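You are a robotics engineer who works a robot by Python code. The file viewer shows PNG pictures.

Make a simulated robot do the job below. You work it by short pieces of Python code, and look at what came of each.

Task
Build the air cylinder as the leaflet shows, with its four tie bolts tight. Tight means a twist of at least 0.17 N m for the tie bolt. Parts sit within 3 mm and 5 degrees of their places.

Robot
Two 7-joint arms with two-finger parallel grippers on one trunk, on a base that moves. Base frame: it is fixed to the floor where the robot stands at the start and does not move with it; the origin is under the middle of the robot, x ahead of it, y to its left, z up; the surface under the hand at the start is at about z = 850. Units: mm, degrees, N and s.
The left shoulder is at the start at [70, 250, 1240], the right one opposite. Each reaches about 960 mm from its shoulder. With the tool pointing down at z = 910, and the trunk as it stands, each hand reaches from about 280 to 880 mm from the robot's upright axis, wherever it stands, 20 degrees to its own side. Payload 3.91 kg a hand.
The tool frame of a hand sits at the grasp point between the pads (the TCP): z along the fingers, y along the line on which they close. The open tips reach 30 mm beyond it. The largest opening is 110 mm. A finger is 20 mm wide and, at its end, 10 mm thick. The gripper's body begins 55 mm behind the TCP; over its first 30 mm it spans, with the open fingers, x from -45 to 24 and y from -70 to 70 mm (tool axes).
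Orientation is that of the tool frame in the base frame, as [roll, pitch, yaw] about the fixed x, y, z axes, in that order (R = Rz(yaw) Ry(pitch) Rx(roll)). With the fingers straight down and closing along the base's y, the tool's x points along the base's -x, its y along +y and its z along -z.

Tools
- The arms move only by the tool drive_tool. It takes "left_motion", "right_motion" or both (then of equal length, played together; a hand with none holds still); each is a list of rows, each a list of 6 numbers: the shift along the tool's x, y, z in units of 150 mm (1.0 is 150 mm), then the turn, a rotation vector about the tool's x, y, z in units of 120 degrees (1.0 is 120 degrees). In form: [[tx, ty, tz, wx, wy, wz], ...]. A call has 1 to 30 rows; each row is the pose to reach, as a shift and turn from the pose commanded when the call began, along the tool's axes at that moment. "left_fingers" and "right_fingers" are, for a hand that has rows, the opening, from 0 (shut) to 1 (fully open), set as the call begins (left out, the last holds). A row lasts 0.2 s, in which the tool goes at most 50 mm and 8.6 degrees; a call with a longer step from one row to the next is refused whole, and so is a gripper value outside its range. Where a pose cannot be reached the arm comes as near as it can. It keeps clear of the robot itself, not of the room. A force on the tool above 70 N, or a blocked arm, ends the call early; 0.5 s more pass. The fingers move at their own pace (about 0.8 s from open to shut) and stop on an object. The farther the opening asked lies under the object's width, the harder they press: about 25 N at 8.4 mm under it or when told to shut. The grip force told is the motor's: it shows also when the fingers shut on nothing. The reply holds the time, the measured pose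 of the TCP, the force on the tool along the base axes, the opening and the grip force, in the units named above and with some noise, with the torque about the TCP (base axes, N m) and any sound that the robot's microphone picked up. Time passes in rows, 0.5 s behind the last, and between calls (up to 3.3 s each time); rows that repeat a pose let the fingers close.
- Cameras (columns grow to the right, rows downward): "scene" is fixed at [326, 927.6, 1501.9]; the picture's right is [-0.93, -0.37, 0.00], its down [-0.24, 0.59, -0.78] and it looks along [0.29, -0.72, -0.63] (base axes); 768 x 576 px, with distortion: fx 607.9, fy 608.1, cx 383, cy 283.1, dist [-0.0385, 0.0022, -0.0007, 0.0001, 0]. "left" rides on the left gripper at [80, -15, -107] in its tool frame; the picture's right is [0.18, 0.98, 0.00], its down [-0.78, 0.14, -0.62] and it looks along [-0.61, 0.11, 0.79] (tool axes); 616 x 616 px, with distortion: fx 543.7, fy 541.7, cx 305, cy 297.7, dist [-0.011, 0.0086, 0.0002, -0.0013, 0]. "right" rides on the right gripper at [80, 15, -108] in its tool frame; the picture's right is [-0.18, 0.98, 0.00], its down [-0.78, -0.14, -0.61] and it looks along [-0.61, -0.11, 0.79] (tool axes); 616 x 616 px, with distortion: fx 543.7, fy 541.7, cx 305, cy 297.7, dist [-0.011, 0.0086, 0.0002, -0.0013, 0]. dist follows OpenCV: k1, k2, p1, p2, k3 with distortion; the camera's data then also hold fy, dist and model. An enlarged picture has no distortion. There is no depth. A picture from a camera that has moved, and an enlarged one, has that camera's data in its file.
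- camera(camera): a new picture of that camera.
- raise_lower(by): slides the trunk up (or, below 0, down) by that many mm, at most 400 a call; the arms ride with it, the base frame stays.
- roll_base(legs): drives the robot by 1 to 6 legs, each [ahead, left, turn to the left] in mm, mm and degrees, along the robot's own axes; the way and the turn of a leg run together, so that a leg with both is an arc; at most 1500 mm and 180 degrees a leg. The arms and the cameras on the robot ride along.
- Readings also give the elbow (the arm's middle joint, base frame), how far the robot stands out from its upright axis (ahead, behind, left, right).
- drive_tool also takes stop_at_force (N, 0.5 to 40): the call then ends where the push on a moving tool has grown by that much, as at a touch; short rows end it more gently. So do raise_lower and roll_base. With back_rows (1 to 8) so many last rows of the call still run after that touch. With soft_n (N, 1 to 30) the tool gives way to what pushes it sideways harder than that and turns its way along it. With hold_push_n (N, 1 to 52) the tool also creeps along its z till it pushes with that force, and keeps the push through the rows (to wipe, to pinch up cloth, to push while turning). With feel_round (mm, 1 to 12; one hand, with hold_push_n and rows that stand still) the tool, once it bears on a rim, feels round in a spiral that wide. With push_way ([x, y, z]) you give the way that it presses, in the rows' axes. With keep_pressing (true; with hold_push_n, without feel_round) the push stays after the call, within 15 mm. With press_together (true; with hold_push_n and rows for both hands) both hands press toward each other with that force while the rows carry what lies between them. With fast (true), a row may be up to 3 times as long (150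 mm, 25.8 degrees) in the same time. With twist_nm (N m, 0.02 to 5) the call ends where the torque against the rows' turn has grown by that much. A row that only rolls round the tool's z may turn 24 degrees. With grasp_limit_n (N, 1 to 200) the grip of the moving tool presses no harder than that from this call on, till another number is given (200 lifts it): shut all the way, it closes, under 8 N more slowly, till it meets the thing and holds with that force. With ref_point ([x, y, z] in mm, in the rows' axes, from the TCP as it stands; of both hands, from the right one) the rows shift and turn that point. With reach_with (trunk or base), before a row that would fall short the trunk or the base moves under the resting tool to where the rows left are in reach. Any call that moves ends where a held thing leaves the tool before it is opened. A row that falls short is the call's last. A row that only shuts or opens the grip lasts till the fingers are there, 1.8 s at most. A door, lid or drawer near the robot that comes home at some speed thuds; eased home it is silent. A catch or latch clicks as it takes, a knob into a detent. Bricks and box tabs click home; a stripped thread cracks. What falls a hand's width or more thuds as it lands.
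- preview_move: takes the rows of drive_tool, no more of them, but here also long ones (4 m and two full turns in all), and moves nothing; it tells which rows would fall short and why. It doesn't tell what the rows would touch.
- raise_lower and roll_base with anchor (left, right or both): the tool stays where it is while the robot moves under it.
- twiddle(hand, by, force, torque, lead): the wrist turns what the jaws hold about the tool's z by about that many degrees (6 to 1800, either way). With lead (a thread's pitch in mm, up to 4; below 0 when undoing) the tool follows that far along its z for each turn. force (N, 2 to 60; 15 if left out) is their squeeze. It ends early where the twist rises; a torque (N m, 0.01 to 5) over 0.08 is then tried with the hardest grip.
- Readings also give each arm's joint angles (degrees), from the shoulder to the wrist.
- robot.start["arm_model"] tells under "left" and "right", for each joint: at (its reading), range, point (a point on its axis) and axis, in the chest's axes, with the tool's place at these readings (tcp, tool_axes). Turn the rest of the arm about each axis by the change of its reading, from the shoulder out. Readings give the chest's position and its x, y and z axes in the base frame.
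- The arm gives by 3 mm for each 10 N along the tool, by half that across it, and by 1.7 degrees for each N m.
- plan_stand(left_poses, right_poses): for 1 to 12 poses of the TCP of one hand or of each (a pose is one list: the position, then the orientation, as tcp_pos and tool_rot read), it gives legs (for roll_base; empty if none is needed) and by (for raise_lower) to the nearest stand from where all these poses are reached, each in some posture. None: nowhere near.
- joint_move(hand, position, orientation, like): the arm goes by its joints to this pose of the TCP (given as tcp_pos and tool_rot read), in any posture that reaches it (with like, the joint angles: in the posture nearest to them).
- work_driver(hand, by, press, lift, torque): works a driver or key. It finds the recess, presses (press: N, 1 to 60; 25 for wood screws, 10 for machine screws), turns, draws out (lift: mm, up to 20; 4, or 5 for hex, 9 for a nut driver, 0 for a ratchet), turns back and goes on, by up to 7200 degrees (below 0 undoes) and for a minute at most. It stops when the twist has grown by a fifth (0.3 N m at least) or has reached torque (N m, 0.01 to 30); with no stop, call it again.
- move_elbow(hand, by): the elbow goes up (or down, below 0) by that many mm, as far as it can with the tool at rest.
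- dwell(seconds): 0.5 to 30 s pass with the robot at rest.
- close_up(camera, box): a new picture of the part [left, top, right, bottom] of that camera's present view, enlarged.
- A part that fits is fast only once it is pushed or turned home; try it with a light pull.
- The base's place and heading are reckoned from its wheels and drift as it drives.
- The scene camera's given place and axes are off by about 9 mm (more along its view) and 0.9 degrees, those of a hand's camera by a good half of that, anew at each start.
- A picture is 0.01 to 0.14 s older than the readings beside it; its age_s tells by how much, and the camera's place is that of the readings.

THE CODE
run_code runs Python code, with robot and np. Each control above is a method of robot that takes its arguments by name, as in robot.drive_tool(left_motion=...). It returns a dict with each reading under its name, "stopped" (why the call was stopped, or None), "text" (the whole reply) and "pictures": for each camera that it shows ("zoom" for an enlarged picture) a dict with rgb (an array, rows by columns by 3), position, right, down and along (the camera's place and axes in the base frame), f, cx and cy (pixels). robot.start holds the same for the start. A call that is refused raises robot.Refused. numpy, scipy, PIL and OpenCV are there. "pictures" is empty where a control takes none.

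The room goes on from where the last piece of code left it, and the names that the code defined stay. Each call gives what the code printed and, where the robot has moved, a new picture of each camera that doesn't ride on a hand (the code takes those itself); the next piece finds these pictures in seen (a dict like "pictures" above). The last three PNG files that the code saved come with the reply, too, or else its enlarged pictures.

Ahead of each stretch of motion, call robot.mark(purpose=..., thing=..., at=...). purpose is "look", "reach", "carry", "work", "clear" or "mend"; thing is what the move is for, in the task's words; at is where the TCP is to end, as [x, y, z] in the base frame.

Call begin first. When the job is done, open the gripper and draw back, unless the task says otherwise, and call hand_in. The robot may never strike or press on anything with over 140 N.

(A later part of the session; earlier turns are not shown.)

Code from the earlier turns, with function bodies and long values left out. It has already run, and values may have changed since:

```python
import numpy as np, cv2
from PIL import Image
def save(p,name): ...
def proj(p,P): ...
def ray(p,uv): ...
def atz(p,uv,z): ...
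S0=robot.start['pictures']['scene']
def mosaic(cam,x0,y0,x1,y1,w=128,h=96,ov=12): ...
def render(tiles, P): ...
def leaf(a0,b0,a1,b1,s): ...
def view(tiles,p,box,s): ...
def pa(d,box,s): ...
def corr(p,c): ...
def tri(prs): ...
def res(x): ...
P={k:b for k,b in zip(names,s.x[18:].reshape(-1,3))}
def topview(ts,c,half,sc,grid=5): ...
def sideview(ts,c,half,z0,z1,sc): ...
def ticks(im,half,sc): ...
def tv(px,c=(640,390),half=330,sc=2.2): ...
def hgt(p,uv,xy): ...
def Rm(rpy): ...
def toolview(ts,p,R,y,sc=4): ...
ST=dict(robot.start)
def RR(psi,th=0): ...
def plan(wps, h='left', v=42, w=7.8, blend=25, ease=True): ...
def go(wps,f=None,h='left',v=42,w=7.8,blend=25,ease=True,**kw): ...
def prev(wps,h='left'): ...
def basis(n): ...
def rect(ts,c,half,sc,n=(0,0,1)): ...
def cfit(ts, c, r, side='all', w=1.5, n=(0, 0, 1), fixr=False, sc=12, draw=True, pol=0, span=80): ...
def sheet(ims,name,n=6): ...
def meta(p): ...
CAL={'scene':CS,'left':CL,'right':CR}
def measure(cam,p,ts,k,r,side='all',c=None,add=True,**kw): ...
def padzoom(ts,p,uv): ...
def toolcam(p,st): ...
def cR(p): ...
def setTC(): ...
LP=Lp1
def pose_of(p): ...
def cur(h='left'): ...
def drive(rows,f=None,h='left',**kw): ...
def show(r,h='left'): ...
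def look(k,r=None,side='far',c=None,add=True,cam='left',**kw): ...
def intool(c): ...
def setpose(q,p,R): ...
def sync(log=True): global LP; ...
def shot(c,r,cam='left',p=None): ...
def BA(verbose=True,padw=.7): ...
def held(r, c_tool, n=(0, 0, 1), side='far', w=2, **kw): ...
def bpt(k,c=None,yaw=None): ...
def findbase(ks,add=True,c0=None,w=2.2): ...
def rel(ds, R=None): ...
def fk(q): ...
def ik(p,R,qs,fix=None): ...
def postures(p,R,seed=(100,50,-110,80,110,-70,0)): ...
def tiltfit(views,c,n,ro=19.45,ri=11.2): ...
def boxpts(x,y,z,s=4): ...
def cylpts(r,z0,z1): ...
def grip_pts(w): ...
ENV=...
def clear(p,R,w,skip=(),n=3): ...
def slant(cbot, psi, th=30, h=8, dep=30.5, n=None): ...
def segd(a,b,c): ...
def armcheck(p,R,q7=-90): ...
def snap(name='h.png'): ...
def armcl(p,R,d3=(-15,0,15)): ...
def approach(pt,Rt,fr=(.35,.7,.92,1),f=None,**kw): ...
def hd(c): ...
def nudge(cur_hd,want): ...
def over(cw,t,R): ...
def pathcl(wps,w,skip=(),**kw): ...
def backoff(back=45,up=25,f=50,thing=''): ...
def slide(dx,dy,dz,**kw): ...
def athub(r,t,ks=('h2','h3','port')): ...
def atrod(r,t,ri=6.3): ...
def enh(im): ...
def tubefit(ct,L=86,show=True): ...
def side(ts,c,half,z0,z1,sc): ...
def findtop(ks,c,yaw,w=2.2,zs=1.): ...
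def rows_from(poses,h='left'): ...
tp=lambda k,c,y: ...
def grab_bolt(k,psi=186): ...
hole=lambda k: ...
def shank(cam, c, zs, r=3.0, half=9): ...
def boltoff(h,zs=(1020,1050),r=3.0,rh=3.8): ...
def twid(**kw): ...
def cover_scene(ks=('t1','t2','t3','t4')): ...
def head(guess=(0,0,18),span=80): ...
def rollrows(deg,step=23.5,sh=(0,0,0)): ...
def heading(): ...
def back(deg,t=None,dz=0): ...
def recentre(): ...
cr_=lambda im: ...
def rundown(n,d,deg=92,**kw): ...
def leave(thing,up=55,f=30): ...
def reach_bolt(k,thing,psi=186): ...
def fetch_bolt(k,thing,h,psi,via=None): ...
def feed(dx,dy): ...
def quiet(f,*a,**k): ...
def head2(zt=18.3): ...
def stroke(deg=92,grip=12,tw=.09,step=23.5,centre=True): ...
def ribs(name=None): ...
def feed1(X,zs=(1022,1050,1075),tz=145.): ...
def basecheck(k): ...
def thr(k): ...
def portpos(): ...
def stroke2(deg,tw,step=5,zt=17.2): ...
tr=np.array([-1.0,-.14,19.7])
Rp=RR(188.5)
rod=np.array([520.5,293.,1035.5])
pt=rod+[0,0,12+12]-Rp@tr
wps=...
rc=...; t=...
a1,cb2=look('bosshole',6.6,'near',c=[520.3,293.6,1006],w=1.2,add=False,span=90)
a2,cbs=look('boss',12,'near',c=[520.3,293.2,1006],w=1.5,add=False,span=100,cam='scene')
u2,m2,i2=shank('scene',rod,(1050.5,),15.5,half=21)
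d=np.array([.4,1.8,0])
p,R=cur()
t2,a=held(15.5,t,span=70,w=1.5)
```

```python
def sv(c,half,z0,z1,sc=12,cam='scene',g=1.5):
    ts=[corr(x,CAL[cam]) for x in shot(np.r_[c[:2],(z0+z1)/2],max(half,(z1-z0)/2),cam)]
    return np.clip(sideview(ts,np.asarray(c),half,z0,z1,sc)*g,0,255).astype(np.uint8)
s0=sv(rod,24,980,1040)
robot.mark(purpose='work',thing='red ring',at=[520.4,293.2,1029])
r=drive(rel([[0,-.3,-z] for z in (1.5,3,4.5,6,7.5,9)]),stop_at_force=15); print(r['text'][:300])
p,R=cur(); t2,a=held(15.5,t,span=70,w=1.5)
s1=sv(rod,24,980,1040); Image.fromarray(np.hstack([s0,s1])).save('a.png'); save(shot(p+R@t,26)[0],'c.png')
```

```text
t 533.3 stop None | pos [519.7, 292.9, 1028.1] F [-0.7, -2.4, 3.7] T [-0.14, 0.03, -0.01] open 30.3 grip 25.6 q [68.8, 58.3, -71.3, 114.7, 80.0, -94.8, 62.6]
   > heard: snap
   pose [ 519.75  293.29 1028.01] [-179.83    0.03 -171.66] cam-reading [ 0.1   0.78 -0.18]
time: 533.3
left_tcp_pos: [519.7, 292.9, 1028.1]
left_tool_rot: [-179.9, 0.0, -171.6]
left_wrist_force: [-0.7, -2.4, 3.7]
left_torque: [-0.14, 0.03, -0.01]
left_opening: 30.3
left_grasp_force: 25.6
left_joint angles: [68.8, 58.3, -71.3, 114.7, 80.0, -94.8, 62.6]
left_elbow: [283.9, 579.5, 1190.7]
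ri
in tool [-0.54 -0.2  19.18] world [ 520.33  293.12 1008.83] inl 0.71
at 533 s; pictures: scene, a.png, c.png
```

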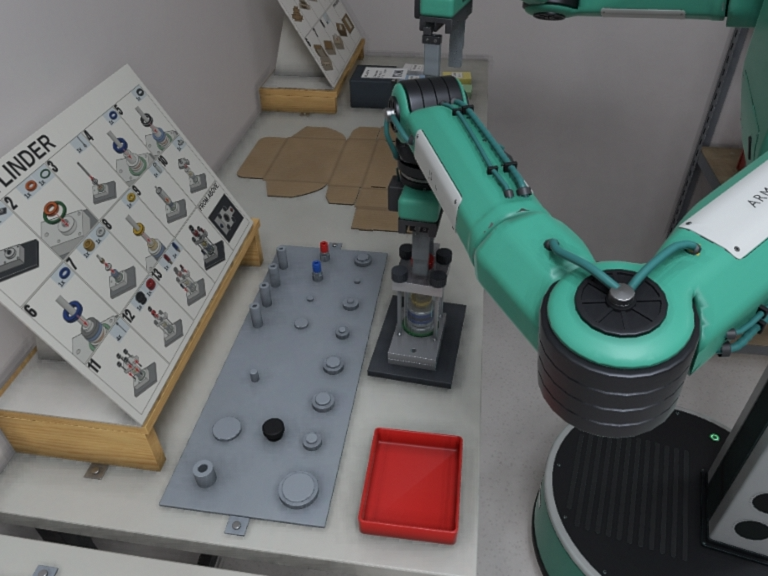

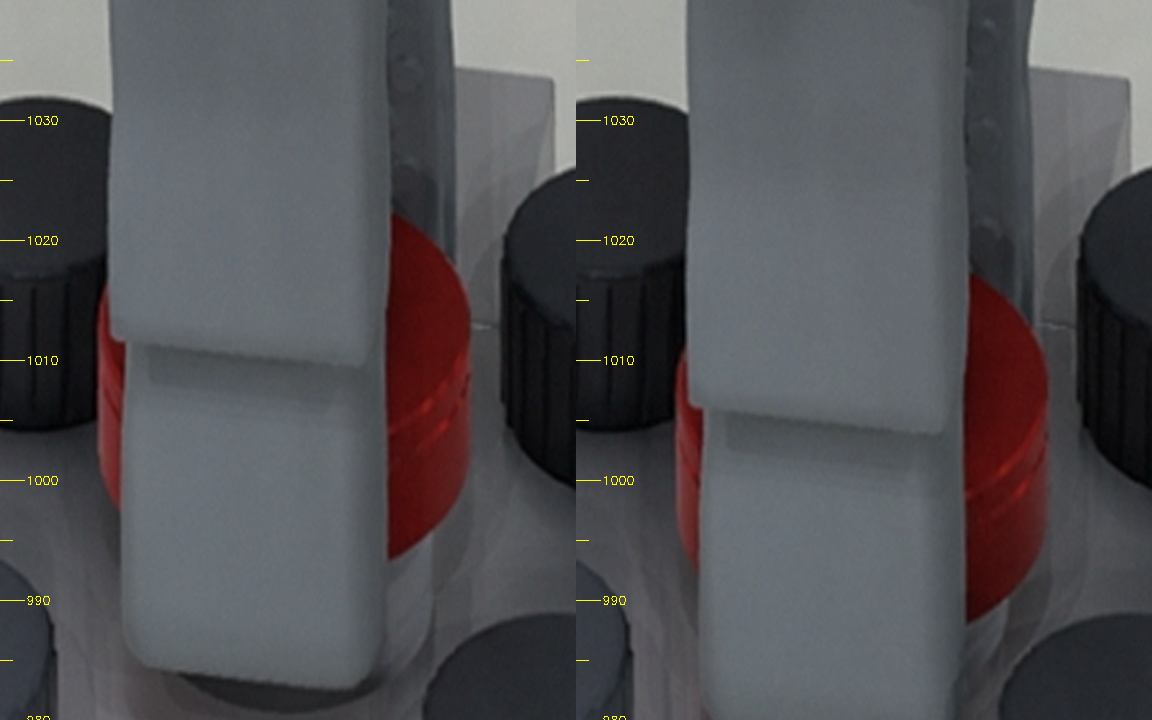

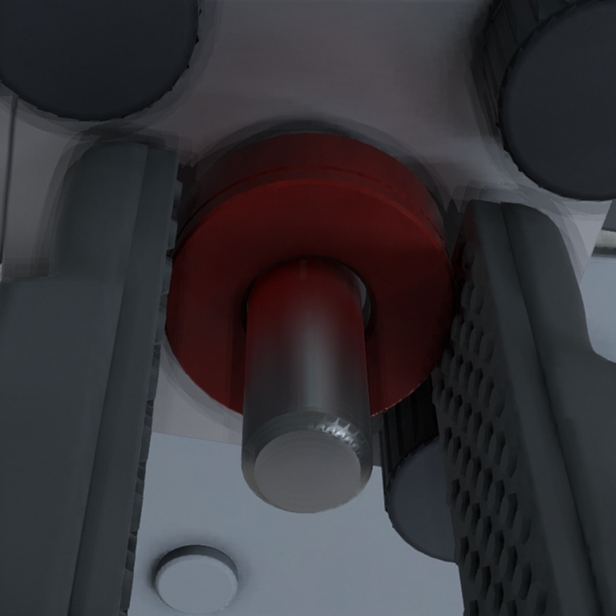

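```python
ENV['cboss']=(np.array([520.4,293.2]),15.5,1009)
a0,ck=look('cap',13.85,'far',c=P['cap'],w=2,add=False,cam='scene',span=88); sk=sv(ck,20,845,890,12)
p,R=cur(); Rt=RR(186)
robot.mark(purpose='clear',thing='red ring',at=list(p+[0,0,48])); drive(rel([[0,0,0],[0,0,12],[0,0,30],[0,0,48]]),f=40)
p,R=cur()
wps=[(p+[4,12,12],RR(188)),(np.array([570,400,1075.]),Rt),(np.r_[ck[0]-8,ck[1]-8,975],Rt),(np.r_[ck[:2],920],Rt)]
if pathcl(wps,42,skip=('cap',))>3:
    robot.mark(purpose='reach',thing='black knob',at=list(np.r_[ck[:2],890])); go(wps,f=42)
    a,c1=look('cap',13.85,'far',c=ck,w=2.5,add=False,span=88); sheet([a0,a],'a.png'); print(intool(c1)); Image.fromarray(sk).save('b.png')
```

```text
scene cap [637.85 526.45 873.31] r 13.91 inl 1.00
t 535.3 stop None | pos [521.2, 293.3, 1073.2] F [-0.3, 0.6, 0.2] T [-0.01, 0.01, 0.0] open 39.7 grip 0.0 q [72.6, 57.9, -68.6, 115.2, 83.9, -99.7, 63.4]
   pose [ 520.46  293.97 1073.76] [ 179.89    0.14 -171.54] cam-reading [-1.49  1.34  1.12]
room [(13.9, 'rod', 1), (14.7, 'rod', 2)] of 30
t 538.5 stop None | pos [637.6, 526.8, 918.5] F [-1.1, -1.0, 0.0] T [-0.01, -0.02, 0.0] open 41.9 grip 0.1 q [62.9, 58.8, -71.3, 72.2, 78.3, -81.2, 18.4]
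   pose [637.65 526.62 918.34] [-179.87   -0.08 -173.79] cam-reading [ 0.1  -0.37 -0.32]
left cap [637.51 524.63 873.31] r 13.75 inl 0.93
[ 0.29 -1.85 45.03]
at 539 s; pictures: scene, a.png, b.png
```

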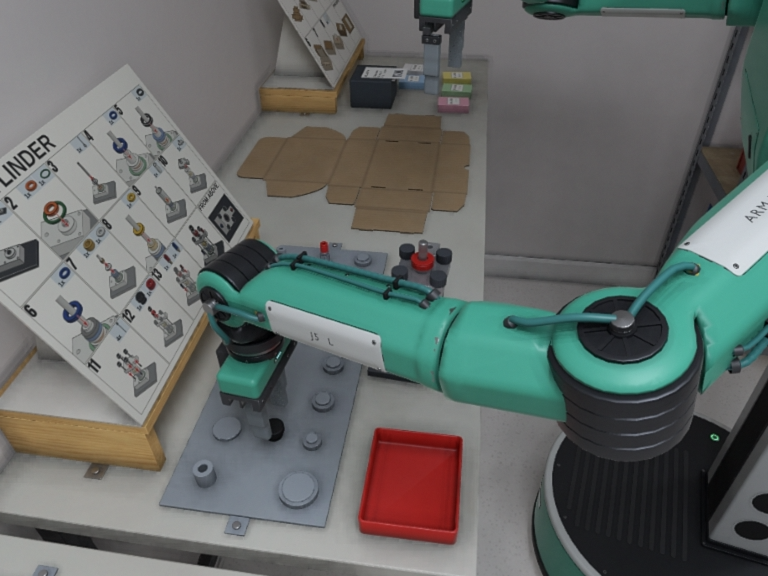

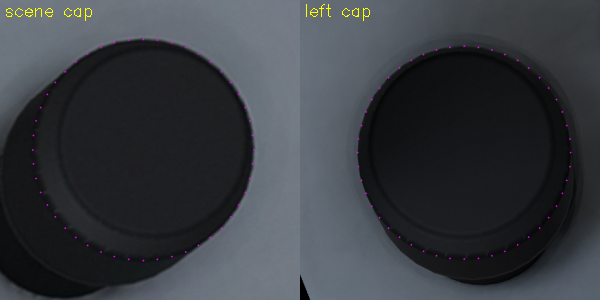

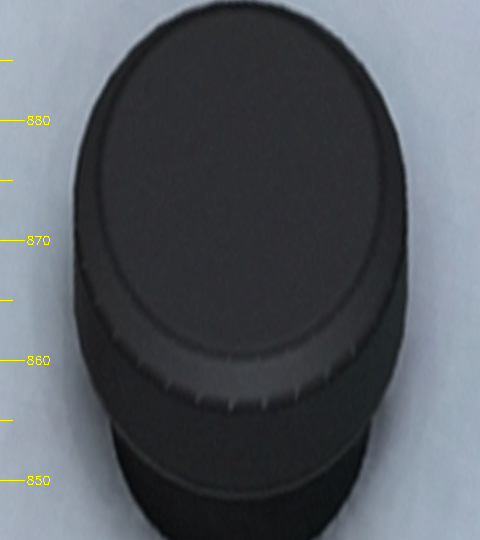

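```python
r=approach(c1+[0,0,16.5],Rt,stop_at_force=6)
t,a=held(13.8,intool(c1),span=88,w=2); sheet([a],'a.png')
if not r['stopped'] and np.abs(t[:2]).max()<2.8:
    p,R=cur(); r=drive(rel([R@[t[0]*.7,t[1]*.8,0]]*3),f=0,grasp_limit_n=25)
    t,a2=held(13.8,[0,0,16.5],span=70,w=2); sheet([a,a2],'a.png')
```

```text
t 540.1 stop None | pos [636.3, 525.0, 890.7] F [-0.8, -0.1, -0.1] T [0.01, 0.02, 0.01] open 41.9 grip 0.1 q [60.6, 57.7, -71.5, 71.0, 77.4, -78.2, 17.8]
   pose [636.2  525.26 890.85] [-179.95    0.3  -174.23] cam-reading [-0.2   0.51  0.3 ]
in tool [-1.14  0.29 18.21] world [637.4  525.66 872.65] inl 1.00
t 541.3 stop None | pos [639.0, 526.1, 892.1] F [0.2, 0.0, -0.5] T [-0.02, 0.02, -0.02] open 26.6 grip 25.1 q [60.7, 57.6, -71.4, 70.5, 77.5, -78.4, 17.5]
   pose [637.72 525.47 892.28] [-179.88    0.17 -174.26] cam-reading [-2.56 -1.27  0.37]
in tool [-0.61 -0.34 18.42] world [638.42 525.16 873.87] inl 0.94
at 541 s; pictures: scene, a.png
```

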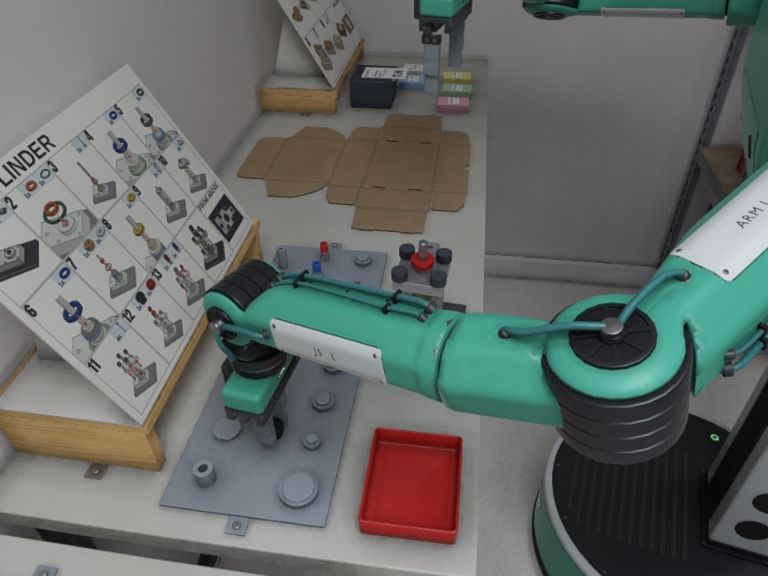

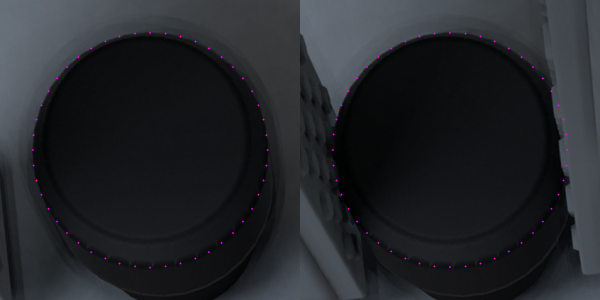

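```python
tk=np.array([-.6,-.3,18.3]); p,R=cur(); Rp=RR(188.5)
pt=rod+[0,.4,10+20]-Rp@tk
ENV.pop('cap',None)
wps=[(p+[0,0,70],RR(186)),(np.array([600,450,1075.]),RR(187)),(np.array([535,325,1108.]),Rp),(pt+[0,0,12],Rp),(pt,Rp)]
if pathcl(wps,28)>3:
    robot.mark(purpose='carry',thing='black knob',at=[520.5,293,1060])
    go(wps)
    t,a=held(13.8,tk,span=70,w=1.5); p,R=cur(); kc=p+R@t
    a1,cb=look('ring',15.5,'near',c=[520.3,293.4,1008.6],w=2,add=False,span=100)
    u2,m2,i2=shank('scene',rod,(kc[2]-3.5,),13.9,half=21); u3,m3,i3=shank('scene',rod,(1024,),6.0,half=11); print(u2,m2,m3)
    sheet([a,a1]+i2+i3,'a.png',4)
    Image.fromarray(sv(rod,24,1010,1080)).save('b.png'); save(shot(rod+[0,0,0],30)[0],'c.png')
```

```text
room [(17.6, 'rod', 34), (22.0, 'rod', 33)] of 35
t 544.0 stop None | pos [522.0, 292.0, 1083.8] F [-0.1, 0.3, -0.1] T [0.0, 0.0, 0.0] open 26.6 grip 24.7 q [74.2, 57.6, -68.7, 114.9, 85.5, -101.0, 63.7]
   pose [ 521.07  292.76 1083.53] [ 179.78   -0.37 -171.69] cam-reading [-1.86  1.53 -0.54]
in tool [-0.04 -0.4  17.73] world [ 521.04  292.43 1065.8 ] inl 0.95
left ring [ 520.56  293.31 1008.6 ] r 15.44 inl 0.99
[-0.95 -0.3 ] [-1.3] [0.03]
at 544 s; pictures: scene, a.png, b.png, c.png
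```

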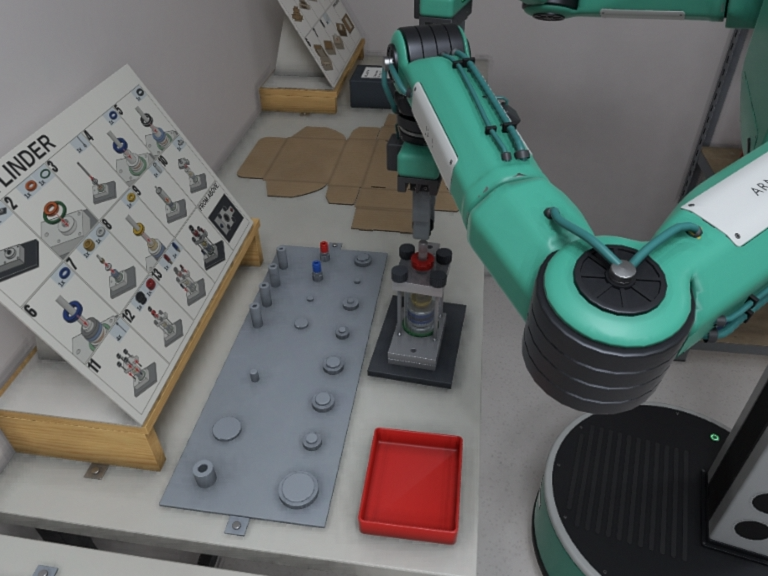

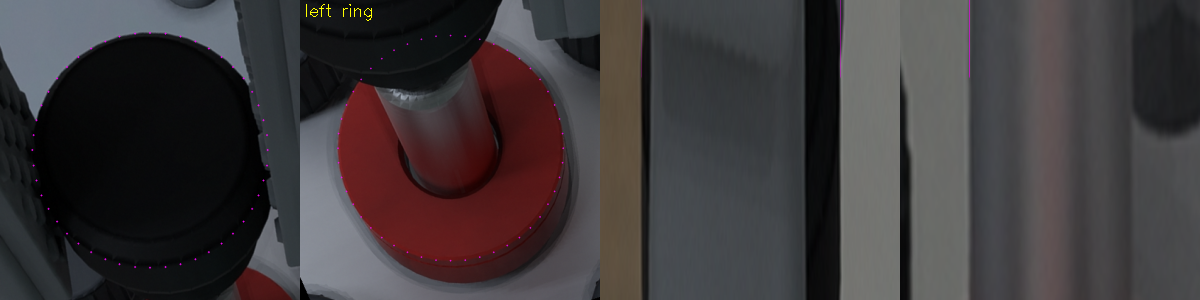

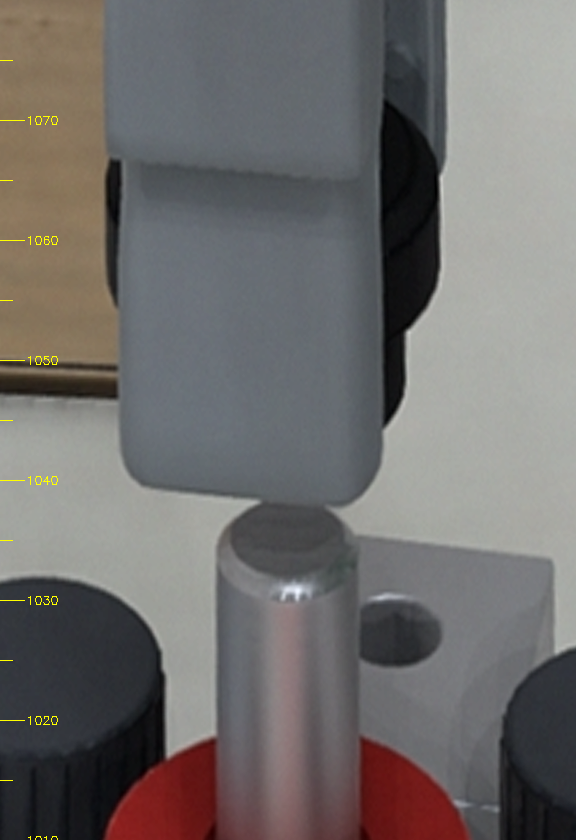

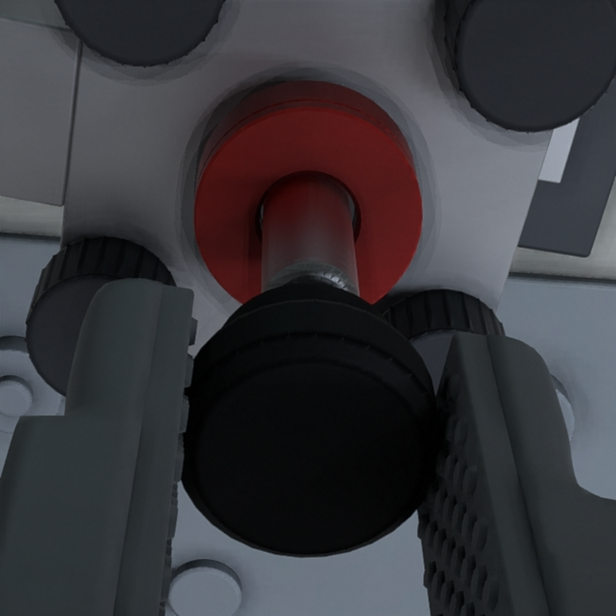

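```python
d=np.array([-1.3,.4,0])
r=drive(rel([d+[0,0,-z] for z in (2,6,10,13,16,19,22,25,28)]),stop_at_force=6)
p,R=cur(); t2,a=held(13.8,t,span=70,w=1.5); print('knob bottom',(p+R@t)[2]-20)
Image.fromarray(sv(rod,24,1000,1070)).save('b.png'); save(shot(rod+[0,0,0],30)[0],'c.png')
```

```text
t 546.3 stop stopped in row 9 (left hand): the force on the tool changed by as much as was asked; the commanded pose now lies on the row's line, as far along as the tool got | pos [519.0, 292.5, 1062.2] F [-0.5, 0.4, 0.9] T [0.04, 0.02, -0.01] open 26.6 grip 25.3 q [71.9, 57.9, -69.4, 115.1, 83.3, -98.9, 63.2]
   > heard: snap
   > stopped in row 9 (left hand): the force on the tool changed by as much as was asked; the commanded pose now lies on the row's line, as far along as the tool got
   pose [ 519.09  292.57 1062.13] [ 179.8    -0.29 -171.73] cam-reading [ 0.18  0.14 -0.13]
in tool [-0.11 -0.38 17.79] world [ 519.16  292.25 1044.34] inl 0.95
knob bottom 1024.4011689609029
at 546 s; pictures: scene, b.png, c.png
```

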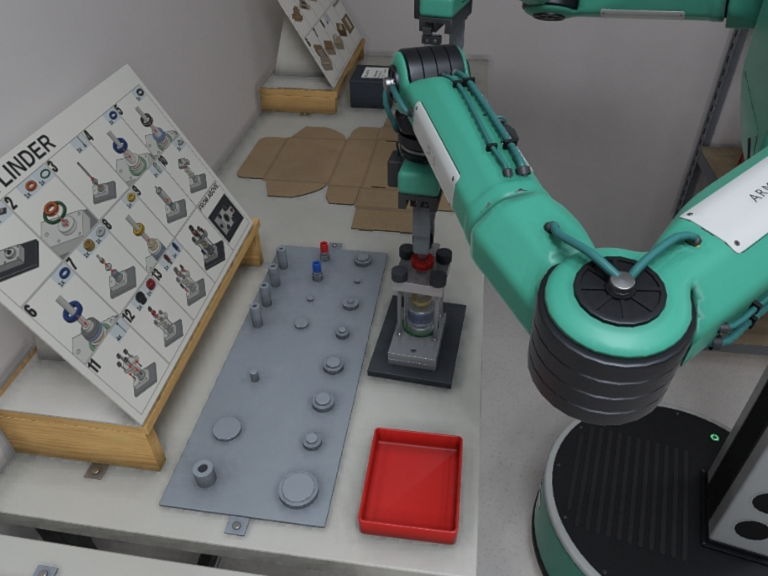

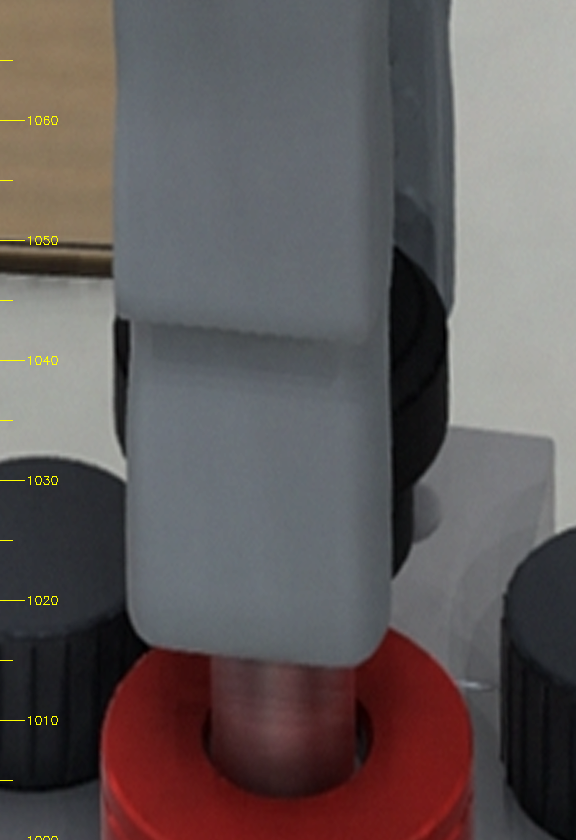

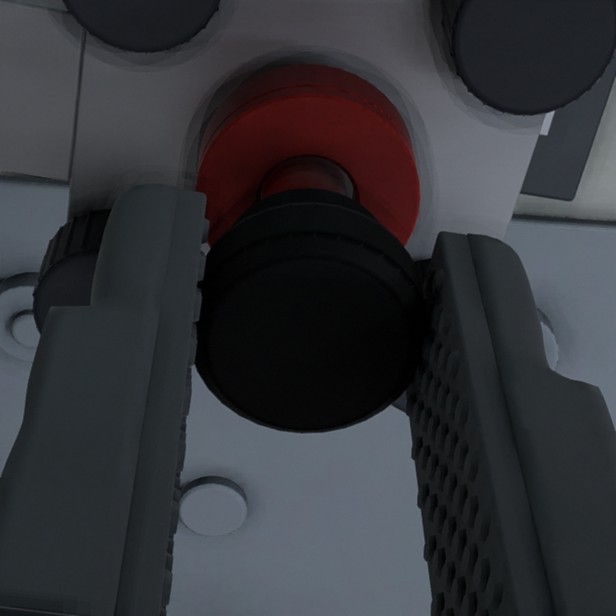

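```python
robot.mark(purpose='work',thing='black knob',at=[520,293,1061])
r=drive(rel([[0,0,-z] for z in (1.5,3,4.5)]),stop_at_force=12)
p,R=cur(); t2,a=held(13.8,t,span=70,w=1.5); print('knob bottom',(p+R@t2)[2]-20)
Image.fromarray(sv(rod,24,1000,1070)).save('b.png')
ims=[]
for k in('rfit','bfit'):
    a,cc=look(k,6.5,'far',c=P[k],w=2,add=False,cam='scene',span=88); ims.append(a)
sheet(ims,'a.png'); Image.fromarray(np.hstack([sv(P[k],14,845,900,16) for k in('rfit','bfit')])).save('c.png')
```

```text
t 547.3 stop None | pos [518.6, 292.6, 1060.4] F [0.0, 1.6, 12.0] T [0.08, 0.0, 0.01] open 26.6 grip 24.8 q [71.7, 57.9, -69.4, 115.2, 82.9, -98.7, 63.4]
   pose [ 518.3   292.58 1060.77] [ 179.73    0.11 -171.71] cam-reading [-0.6  -0.05  0.73]
in tool [-0.33 -0.33 17.99] world [ 518.7   292.38 1042.78] inl 0.95
knob bottom 1022.7805929492283
scene rfit [742.89 158.52 888.38] r 6.67 inl 0.89
scene bfit [729.8  214.02 888.44] r 6.67 inl 1.00
at 547 s; pictures: scene, b.png, a.png, c.png
```

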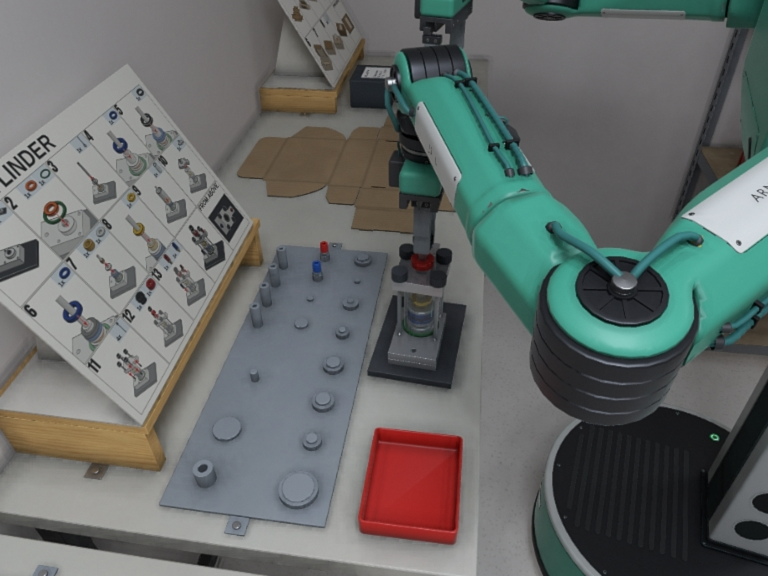

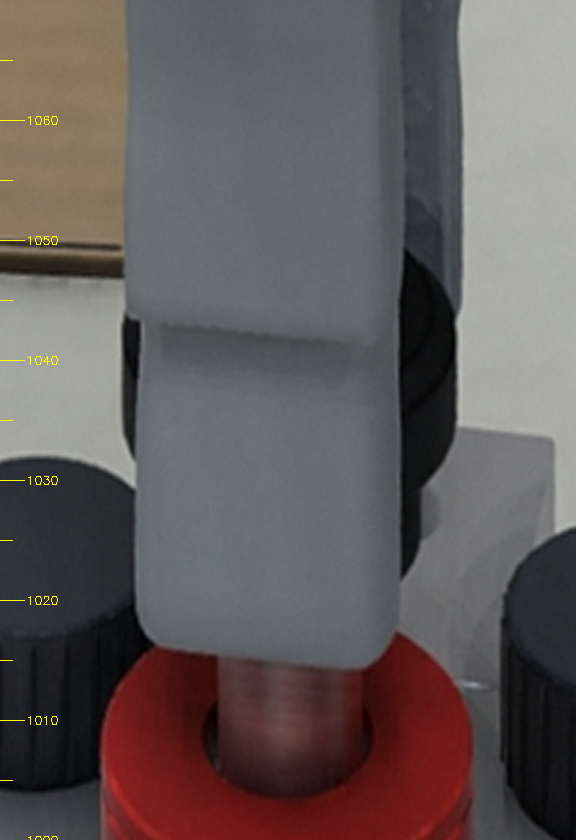

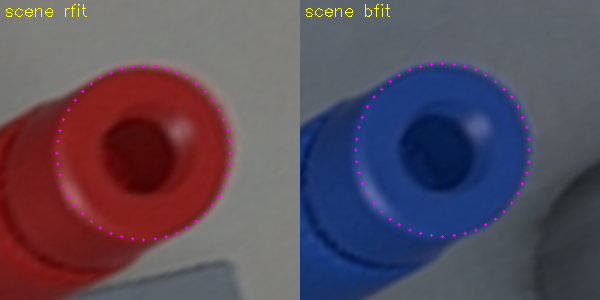

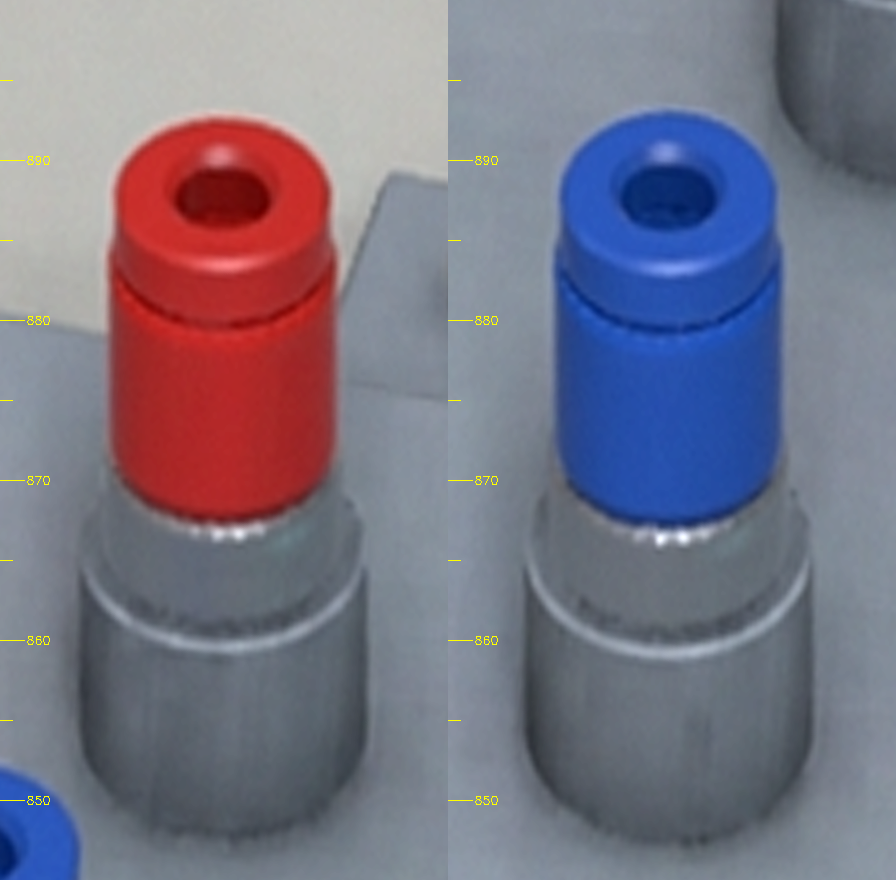

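```python
ENV['rod']=(np.array([520.3,293.1]),14,1047)
def armcl(p,R,d3=(-15,0,15)):
    q=np.array(ST['left_joint angles']); out=[]
    for d in d3:
        qq,e=ik(np.array(p,float),R,q,(2,q[2]+d)); pts=fk(qq)[2]; out.append((qq.round(0).astype(int).tolist(),int(segd(pts[3],pts[5],np.r_[520.3,293.1,1040])-55-12)))
    return out
P['rfit']=np.array([743.05,158.0,887.8]); P['bfit']=np.array([729.95,213.6,887.8])
q=corr(S0,CAL['scene']); o=q['position']; X_=rod+8.6*np.array([-.955,-.293,0]); X_[2]=1027.5
lug=o+(X_-o)*(990-o[2])/(X_[2]-o[2]); print('lug port',lug)
print('red pick',clear(P['rfit']+[0,0,16],RR(186),30,skip=('rfit',)),armcl(P['rfit']+[0,0,16],RR(186)))
print('red put',clear(lug+[0,0,38],RR(188.5),24,n=5),armcl(lug+[0,0,38],RR(188.5)))
port=np.array([512.47,346.33,885.7])
def box_clear(p,R,w):
    # room to the cover (a box), the bolt heads, the shanks, the tube and the base block
    Q=(np.asarray(p)+grip_pts(w)@R.T-[520.4,293.1,0])@Rm([0,0,8.5]); out={}
    def bx(lo,hi):
        d=np.maximum(np.maximum(lo-Q,Q-hi),0); return np.linalg.norm(d,axis=1).min()
    def cy(x,y,r,z0,z1):
        a=np.maximum(np.hypot(Q[:,0]-x,Q[:,1]-y)-r,0); b=np.maximum(np.maximum(z0-Q[:,2],Q[:,2]-z1),0); return np.hypot(a,b).min()
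    out['cover']=bx(np.array([-35,-35,968]),np.array([35,35,990])); out['block']=bx(np.array([-36,-36,850]),np.array([36,68,885.7]))
    out['heads']=min(cy(x,26,11,990,1005) for x in(-26,26)); out['shanks']=min(cy(x,26,3,885,990) for x in(-26,26)); out['tube']=cy(0,0,25,885,970); out['knob']=cy(0,0,14,1020,1047)
    return {k:round(float(v),1) for k,v in out.items()}
for th in(-22,-26,-30):
    Rb=RR(98.5,th); tip=port+[0,0,8]; pp=tip-Rb@[0,0,30]
    print(th,pp,box_clear(pp,Rb,22),box_clear(pp+[0,0,22],Rb,14),armcl(pp,Rb))
    for psi in(98.5,130):
        Rb=RR(psi,th); tip=P['bfit']-[0,0,14]; pp=tip-Rb@[0,0,30]; print('   pick',psi,clear(pp,Rb,28,skip=('bfit','rfit')),armcl(pp,Rb))
```

```text
lug port [527.25 240.11 990.  ]
red pick [(22.0, 'bfit'), (43.3, 'blue1'), (46.3, 'b1')] [([73, 19, -84, 56, 77, -81, 43], 30), ([66, 18, -69, 56, 64, -88, 41], 3), ([60, 14, -54, 56, 51, -94, 37], -18)]
red put [(4.7, 'h2'), (6.3, 'h1'), (8.0, 'cover'), (8.0, 'lug'), (13.0, 'rod')] [([79, 52, -84, 113, 83, -90, 69], 112), ([67, 50, -69, 113, 78, -98, 68], 104), ([56, 46, -54, 113, 72, -107, 65], 93)]
-22 [510.81 357.44 921.52] {'cover': 8.9, 'block': 4.3, 'heads': 7.0, 'shanks': 15.0, 'tube': 20.9, 'knob': 39.3} {'cover': 23.2, 'block': 26.3, 'heads': 9.4, 'shanks': 17.4, 'tube': 20.1, 'knob': 31.2} [([64, 71, -84, 106, 94, -59, -52], 80), ([51, 70, -69, 106, 91, -64, -52], 80), ([40, 68, -54, 106, 88, -69, -52], 80)]
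   pick 98.5 [(29.7, 'b2'), (37.4, 'b1'), (39.7, 'blue2')] [([71, 34, -84, 64, 97, -65, -58], 50), ([63, 33, -69, 64, 86, -72, -57], 35), ([56, 30, -54, 64, 76, -79, -58], 18)]
   pick 130 [(33.0, 'cover'), (36.7, 'speg'), (36.8, 'blue2')] [([69, 38, -84, 75, 82, -57, -15], 32), ([61, 37, -69, 75, 73, -65, -17], 18), ([53, 33, -54, 75, 65, -72, -20], 2)]
-26 [510.53 359.34 920.66] {'cover': 15.6, 'block': 3.6, 'heads': 13.7, 'shanks': 16.4, 'tube': 21.2, 'knob': 46.2} {'cover': 26.8, 'block': 25.6, 'heads': 15.3, 'shanks': 17.6, 'tube': 20.4, 'knob': 37.5} [([63, 72, -84, 105, 99, -57, -57], 91), ([51, 71, -69, 105, 96, -61, -56], 91), ([39, 69, -54, 105, 92, -66, -56], 91)]
   pick 98.5 [(29.2, 'b2'), (37.5, 'b1'), (39.6, 'blue2')] [([70, 35, -84, 63, 101, -63, -61], 53), ([63, 34, -69, 63, 91, -70, -60], 39), ([56, 31, -54, 63, 80, -77, -61], 24)]
   pick 130 [(29.6, 'cover'), (35.4, 'h3'), (36.4, 'speg')] [([68, 40, -84, 77, 83, -53, -16], 30), ([60, 38, -69, 77, 75, -60, -17], 18), ([51, 35, -54, 77, 66, -68, -20], 5)]
-30 [510.25 361.17 919.68] {'cover': 22.3, 'block': 3.0, 'heads': 20.4, 'shanks': 16.7, 'tube': 21.5, 'knob': 52.6} {'cover': 31.2, 'block': 25.0, 'heads': 21.5, 'shanks': 17.9, 'tube': 20.7, 'knob': 44.1} [([62, 73, -84, 104, 105, -54, -62], 102), ([50, 72, -69, 104, 101, -58, -61], 102), ([38, 70, -54, 104, 97, -63, -60], 102)]
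   pick 98.5 [(28.7, 'b2'), (37.5, 'b1'), (39.6, 'blue2')] [([70, 36, -84, 63, 106, -61, -64], 56), ([62, 35, -69, 63, 95, -68, -63], 44), ([55, 32, -54, 63, 84, -75, -63], 30)]
   pick 130 [(28.2, 'cover'), (31.6, 'h3'), (36.0, 'speg')] [([67, 42, -84, 78, 84, -48, -17], 28), ([59, 40, -69, 78, 76, -56, -18], 19), ([50, 36, -54, 78, 68, -63, -21], 7)]
at 547 s; pictures: none, as the robot has not moved
```

```python
print(ST['chest position'])
def armcl2(p,R,up=0,d3=(-8,0,8)):
    q=np.array(ST['left_joint angles']); out=[]
    for d in d3:
        qq,e=ik(np.array(p,float)-[0,0,up],R,q,(2,q[2]+d)); pts=fk(qq)[2]+[0,0,up]; out.append((qq.round(0).astype(int).tolist(),pts[3].round(0).tolist(),int(segd(pts[3],pts[5],np.r_[520.3,293.1,1040])-55-12)))
    return out
for up in(0,60,100,140):
    print(up,armcl2(P['rfit']+[0,0,16],RR(186),up))
    Rb=RR(98.5,-27); print('   blue',armcl2(P['bfit']-[0,0,14]-Rb@[0,0,30],Rb,up,(0,)),armcl2(port+[0,0,8]-Rb@[0,0,30],Rb,up,(0,)))
print(robot.start['arm_model']['left'])
```

```text
[4.6, 1.9, 1265.3]
0 [([70, 19, -77, 56, 71, -84, 42], [435.0, 358.0, 1138.0], 18), ([66, 18, -69, 56, 64, -88, 41], [429.0, 352.0, 1118.0], 3), ([63, 16, -61, 56, 58, -91, 39], [422.0, 344.0, 1099.0], -9)]
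   blue [([63, 34, -69, 63, 92, -69, -61], [378.0, 459.0, 1116.0], 41)] [([50, 72, -69, 105, 97, -60, -57], [186.0, 624.0, 1181.0], 94)]
60 [([66, 16, -77, 49, 69, -79, 39], [429.0, 339.0, 1171.0], 39), ([63, 15, -69, 49, 62, -82, 37], [422.0, 334.0, 1154.0], 28), ([60, 13, -61, 49, 55, -85, 36], [416.0, 326.0, 1137.0], 18)]
   blue [([59, 31, -69, 57, 91, -66, -66], [377.0, 440.0, 1151.0], 42)] [([45, 68, -69, 100, 95, -56, -61], [193.0, 614.0, 1214.0], 94)]
100 [([63, 13, -77, 43, 68, -75, 36], [426.0, 320.0, 1194.0], 56), ([61, 12, -69, 43, 61, -78, 35], [419.0, 316.0, 1180.0], 47), ([58, 11, -61, 43, 54, -81, 33], [412.0, 309.0, 1165.0], 40)]
   blue [([57, 28, -69, 51, 91, -63, -70], [377.0, 422.0, 1175.0], 44)] [([41, 66, -69, 96, 94, -53, -63], [197.0, 606.0, 1234.0], 94)]
140 [([61, 9, -77, 35, 67, -71, 32], [423.0, 295.0, 1220.0], 76), ([59, 9, -69, 35, 60, -73, 31], [417.0, 291.0, 1209.0], 70), ([57, 8, -61, 35, 53, -76, 30], [411.0, 285.0, 1198.0], 65)]
   blue [([55, 25, -69, 44, 92, -61, -75], [380.0, 400.0, 1200.0], 47)] [([38, 62, -69, 92, 93, -51, -66], [202.0, 596.0, 1254.0], 94)]
{'at': [33.81, 122.61, -28.38, 124.12, 117.45, -82.94, 15.24], 'range': [[-66.0, 170.0], [-23.0, 147.0], [-147.0, 147.0], [2.0, 144.0], [-164.0, 164.0], [-115.0, 115.0], [-172.0, 172.0]], 'point': [[66.4, 172.1, 0.8], [66.4, 247.7, 1.0], [30.2, 348.7, 54.8], [-35.0, 589.4, 183.6], [84.1, 575.4, 178.7], [325.2, 510.0, 148.8], [325.5, 510.1, 93.8]], 'axis': [[0.0, -1.0, -0.0018], [0.8293, -0.001, 0.5588], [0.3012, -0.8415, -0.4485], [0.02, 0.4758, -0.8793], [-0.9582, 0.2603, 0.119], [-0.2626, -0.9649, -0.0039], [-0.0048, -0.0027, 1.0]], 'slides': [False, False, False, False, False, False, False], 'tcp': [326.1, 510.5, -41.2], 'tool_axes': [[-1.0, -0.0003, -0.0048], [-0.0003, 1.0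, 0.0027], [0.0048, 0.0027, -1.0]]}
at 547 s; pictures: none, as the robot has not moved
```

```python
p,R=cur(); robot.mark(purpose='clear',thing='black knob',at=list(p+[0,0,95]))
drive(rel([[0,0,0],[0,0,3],[0,0,8]]),f=37)
r=robot.raise_lower(by=90); ST.update(r); show(r,'left'); sync(); print(ST['chest position'])
p,R=cur(); Rt=RR(186); k=P['rfit']
wps=[(np.array([620,235,1120.]),RR(187)),(np.r_[k[0]-12,k[1]+6,1010],Rt),(np.r_[k[:2],935],Rt)]
print(armcl(k+[0,0,16],Rt))
if pathcl(wps,30,skip=('rfit',))>5:
    robot.mark(purpose='reach',thing='red fitting',at=list(k+[0,0,16])); go(wps,f=28)
    a,c1=look('rfit',6.67,'far',c=k,w=3,add=False,span=88); sheet([a],'a.png'); print(intool(c1),ST['left_elbow'],armcl(k+[0,0,16],Rt,(0,)))
```

```text
t 549.3 stop None | pos [519.8, 293.0, 1064.0] F [0.4, -0.4, -0.1] T [0.02, -0.03, -0.01] open 37.5 grip 0.0 q [72.0, 57.9, -69.1, 115.3, 83.3, -99.1, 63.5]
   pose [ 519.61  293.52 1063.88] [ 179.84   -0.03 -171.68] cam-reading [-0.38  1.03 -0.25]
t 551.0 stop None | pos [521.2, 291.9, 1153.0] F [0.1, 0.5, 0.4] T [0.0, 0.0, -0.02] open 37.5 grip 0.2 q [72.7, 58.0, -69.8, 115.2, 83.7, -98.9, 63.5]
   pose [ 520.79  292.61 1152.27] [ 179.8    -0.12 -171.68] cam-reading [-0.82  1.41 -1.45]
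[5.6, 1.3, 1351.7]
[([67, 15, -85, 46, 74, -74, 38], 60), ([61, 13, -70, 46, 61, -79, 36], 41), ([56, 11, -55, 46, 48, -84, 32], 26)]
room [(27.6, 'bfit', 31), (30.3, 'bfit', 30)] of 32
t 554.2 stop None | pos [742.4, 159.1, 936.4] F [0.2, 0.4, 0.5] T [0.05, -0.01, 0.01] open 28.3 grip 0.1 q [66.1, 16.9, -77.7, 51.8, 68.6, -79.7, 40.5]
   pose [741.81 159.04 935.74] [ 179.9     0.02 -174.04] cam-reading [-1.19 -0.13 -1.31]
left rfit [742.4  157.92 887.8 ] r 6.79 inl 1.00
[-0.46 -1.25 47.94] [427.0, 349.8, 1202.4] [([64, 14, -78, 46, 68, -76, 37], 51)]
at 554 s; pictures: scene, a.png
```

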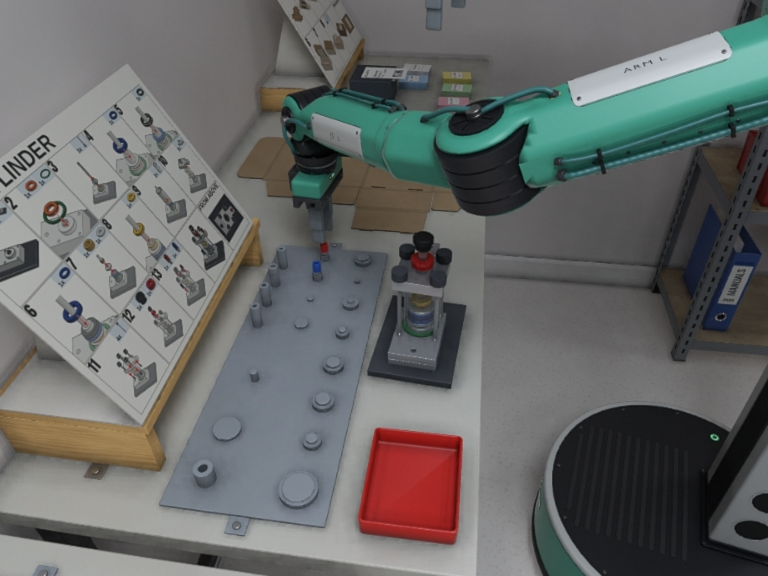

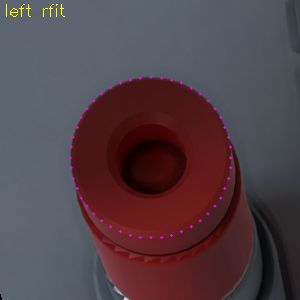

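```python
r=approach(c1+[0,0,15.2],Rt,stop_at_force=6)
t,a=held(6.75,intool(c1),span=88,w=2.5); sheet([a],'a.png')
p,R=cur(); o=corr(LP,CAL['left'])['position']; c=p+R@t; z=(c[2]+2*887.8)/3; c=o+(c-o)*(z-o[2])/(c[2]-o[2]); t=intool(c); print(t)
if not r['stopped'] and np.abs(t[:2]).max()<2.8:
    r=drive(rel([R@[t[0]*.7,t[1]*.9,np.clip(t[2]-15.2,-1,1.5)]]*3),f=0,grasp_limit_n=25)
    t,a2=held(6.75,[0,0,15.2],span=60,w=2); sheet([a,a2],'a.png')
```

```text
t 556.0 stop None | pos [742.5, 158.3, 901.8] F [-0.4, 0.5, -0.3] T [-0.02, 0.05, 0.0] open 28.3 grip 0.1 q [64.0, 14.7, -77.7, 47.0, 67.6, -76.7, 38.4]
   pose [742.27 158.83 902.26] [ 179.91   -0.04 -173.99] cam-reading [-0.45  1.06  0.91]
in tool [ 0.41 -0.48 13.4 ] world [741.9  158.33 888.86] inl 1.00
[-0.05 -0.38 14.1 ]
t 556.6 stop None | pos [742.7, 157.3, 903.8] F [0.1, 0.2, 0.4] T [0.01, 0.0, 0.02] open 13.1 grip 24.7 q [64.1, 14.7, -77.6, 47.0, 67.7, -76.9, 38.3]
   pose [742.55 158.32 903.77] [ 179.97   -0.14 -174.02] cam-reading [-0.3   2.04 -0.07]
in tool [-0.15 -0.32 13.87] world [742.69 158.02 889.9 ] inl 0.97
at 557 s; pictures: scene, a.png
```

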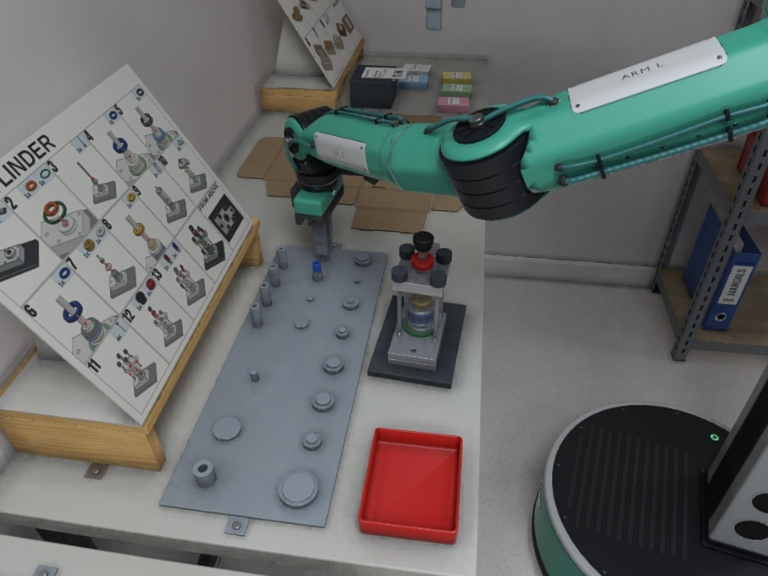

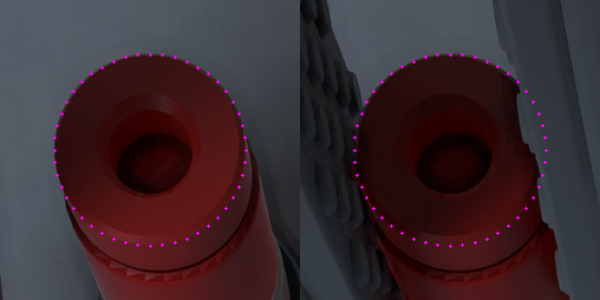

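```python
tf=np.array([-.2,-.3,14.1]); p,R=cur(); Rp=RR(188.5)
lug=np.array([527.6,240.,990]); pt=lug+[0,0,10+33]-Rp@tf
ENV['rfit']=(P['rfit'][:2],9,866)
wps=[(p+[0,0,48],RR(186)),(np.array([690,180,1050.]),RR(187)),(np.array([555,228,1078.]),Rp),(pt+[0,0,14],Rp),(pt,Rp)]
if pathcl(wps,14,skip=('rfit',),blend=16)>3:
    robot.mark(purpose='carry',thing='red fitting',at=list(lug+[0,0,36]))
    go(wps,blend=16)
    t,a=held(6.75,tf,span=60,w=1.5); p,R=cur(); fc=p+R@t
    a1,cb=look('lug',4.4,'all',c=lug,w=2.5,add=False)
    sheet([a,a1],'a.png'); save(shot(lug+[0,0,18],22)[0],'c.png'); Image.fromarray(sv(lug,24,980,1050)).save('b.png')
```

```text
room [(14.0, 'h2', 30), (18.2, 'rod', 29)] of 31
t 559.1 stop None | pos [528.7, 240.0, 1045.3] F [0.3, 0.1, -0.1] T [-0.02, 0.03, 0.02] open 13.1 grip 24.9 q [63.7, 50.3, -74.9, 111.5, 72.5, -90.6, 67.5]
   pose [ 528.27  239.64 1045.94] [-179.78    0.01 -171.44] cam-reading [-0.86 -0.73  1.28]
in tool [-0.25 -0.32 13.93] world [ 528.58  239.3  1032.01] inl 0.95
left lug [527.03 239.91 990.  ] r 4.55 inl 0.78
at 559 s; pictures: scene, a.png, c.png, b.png
```

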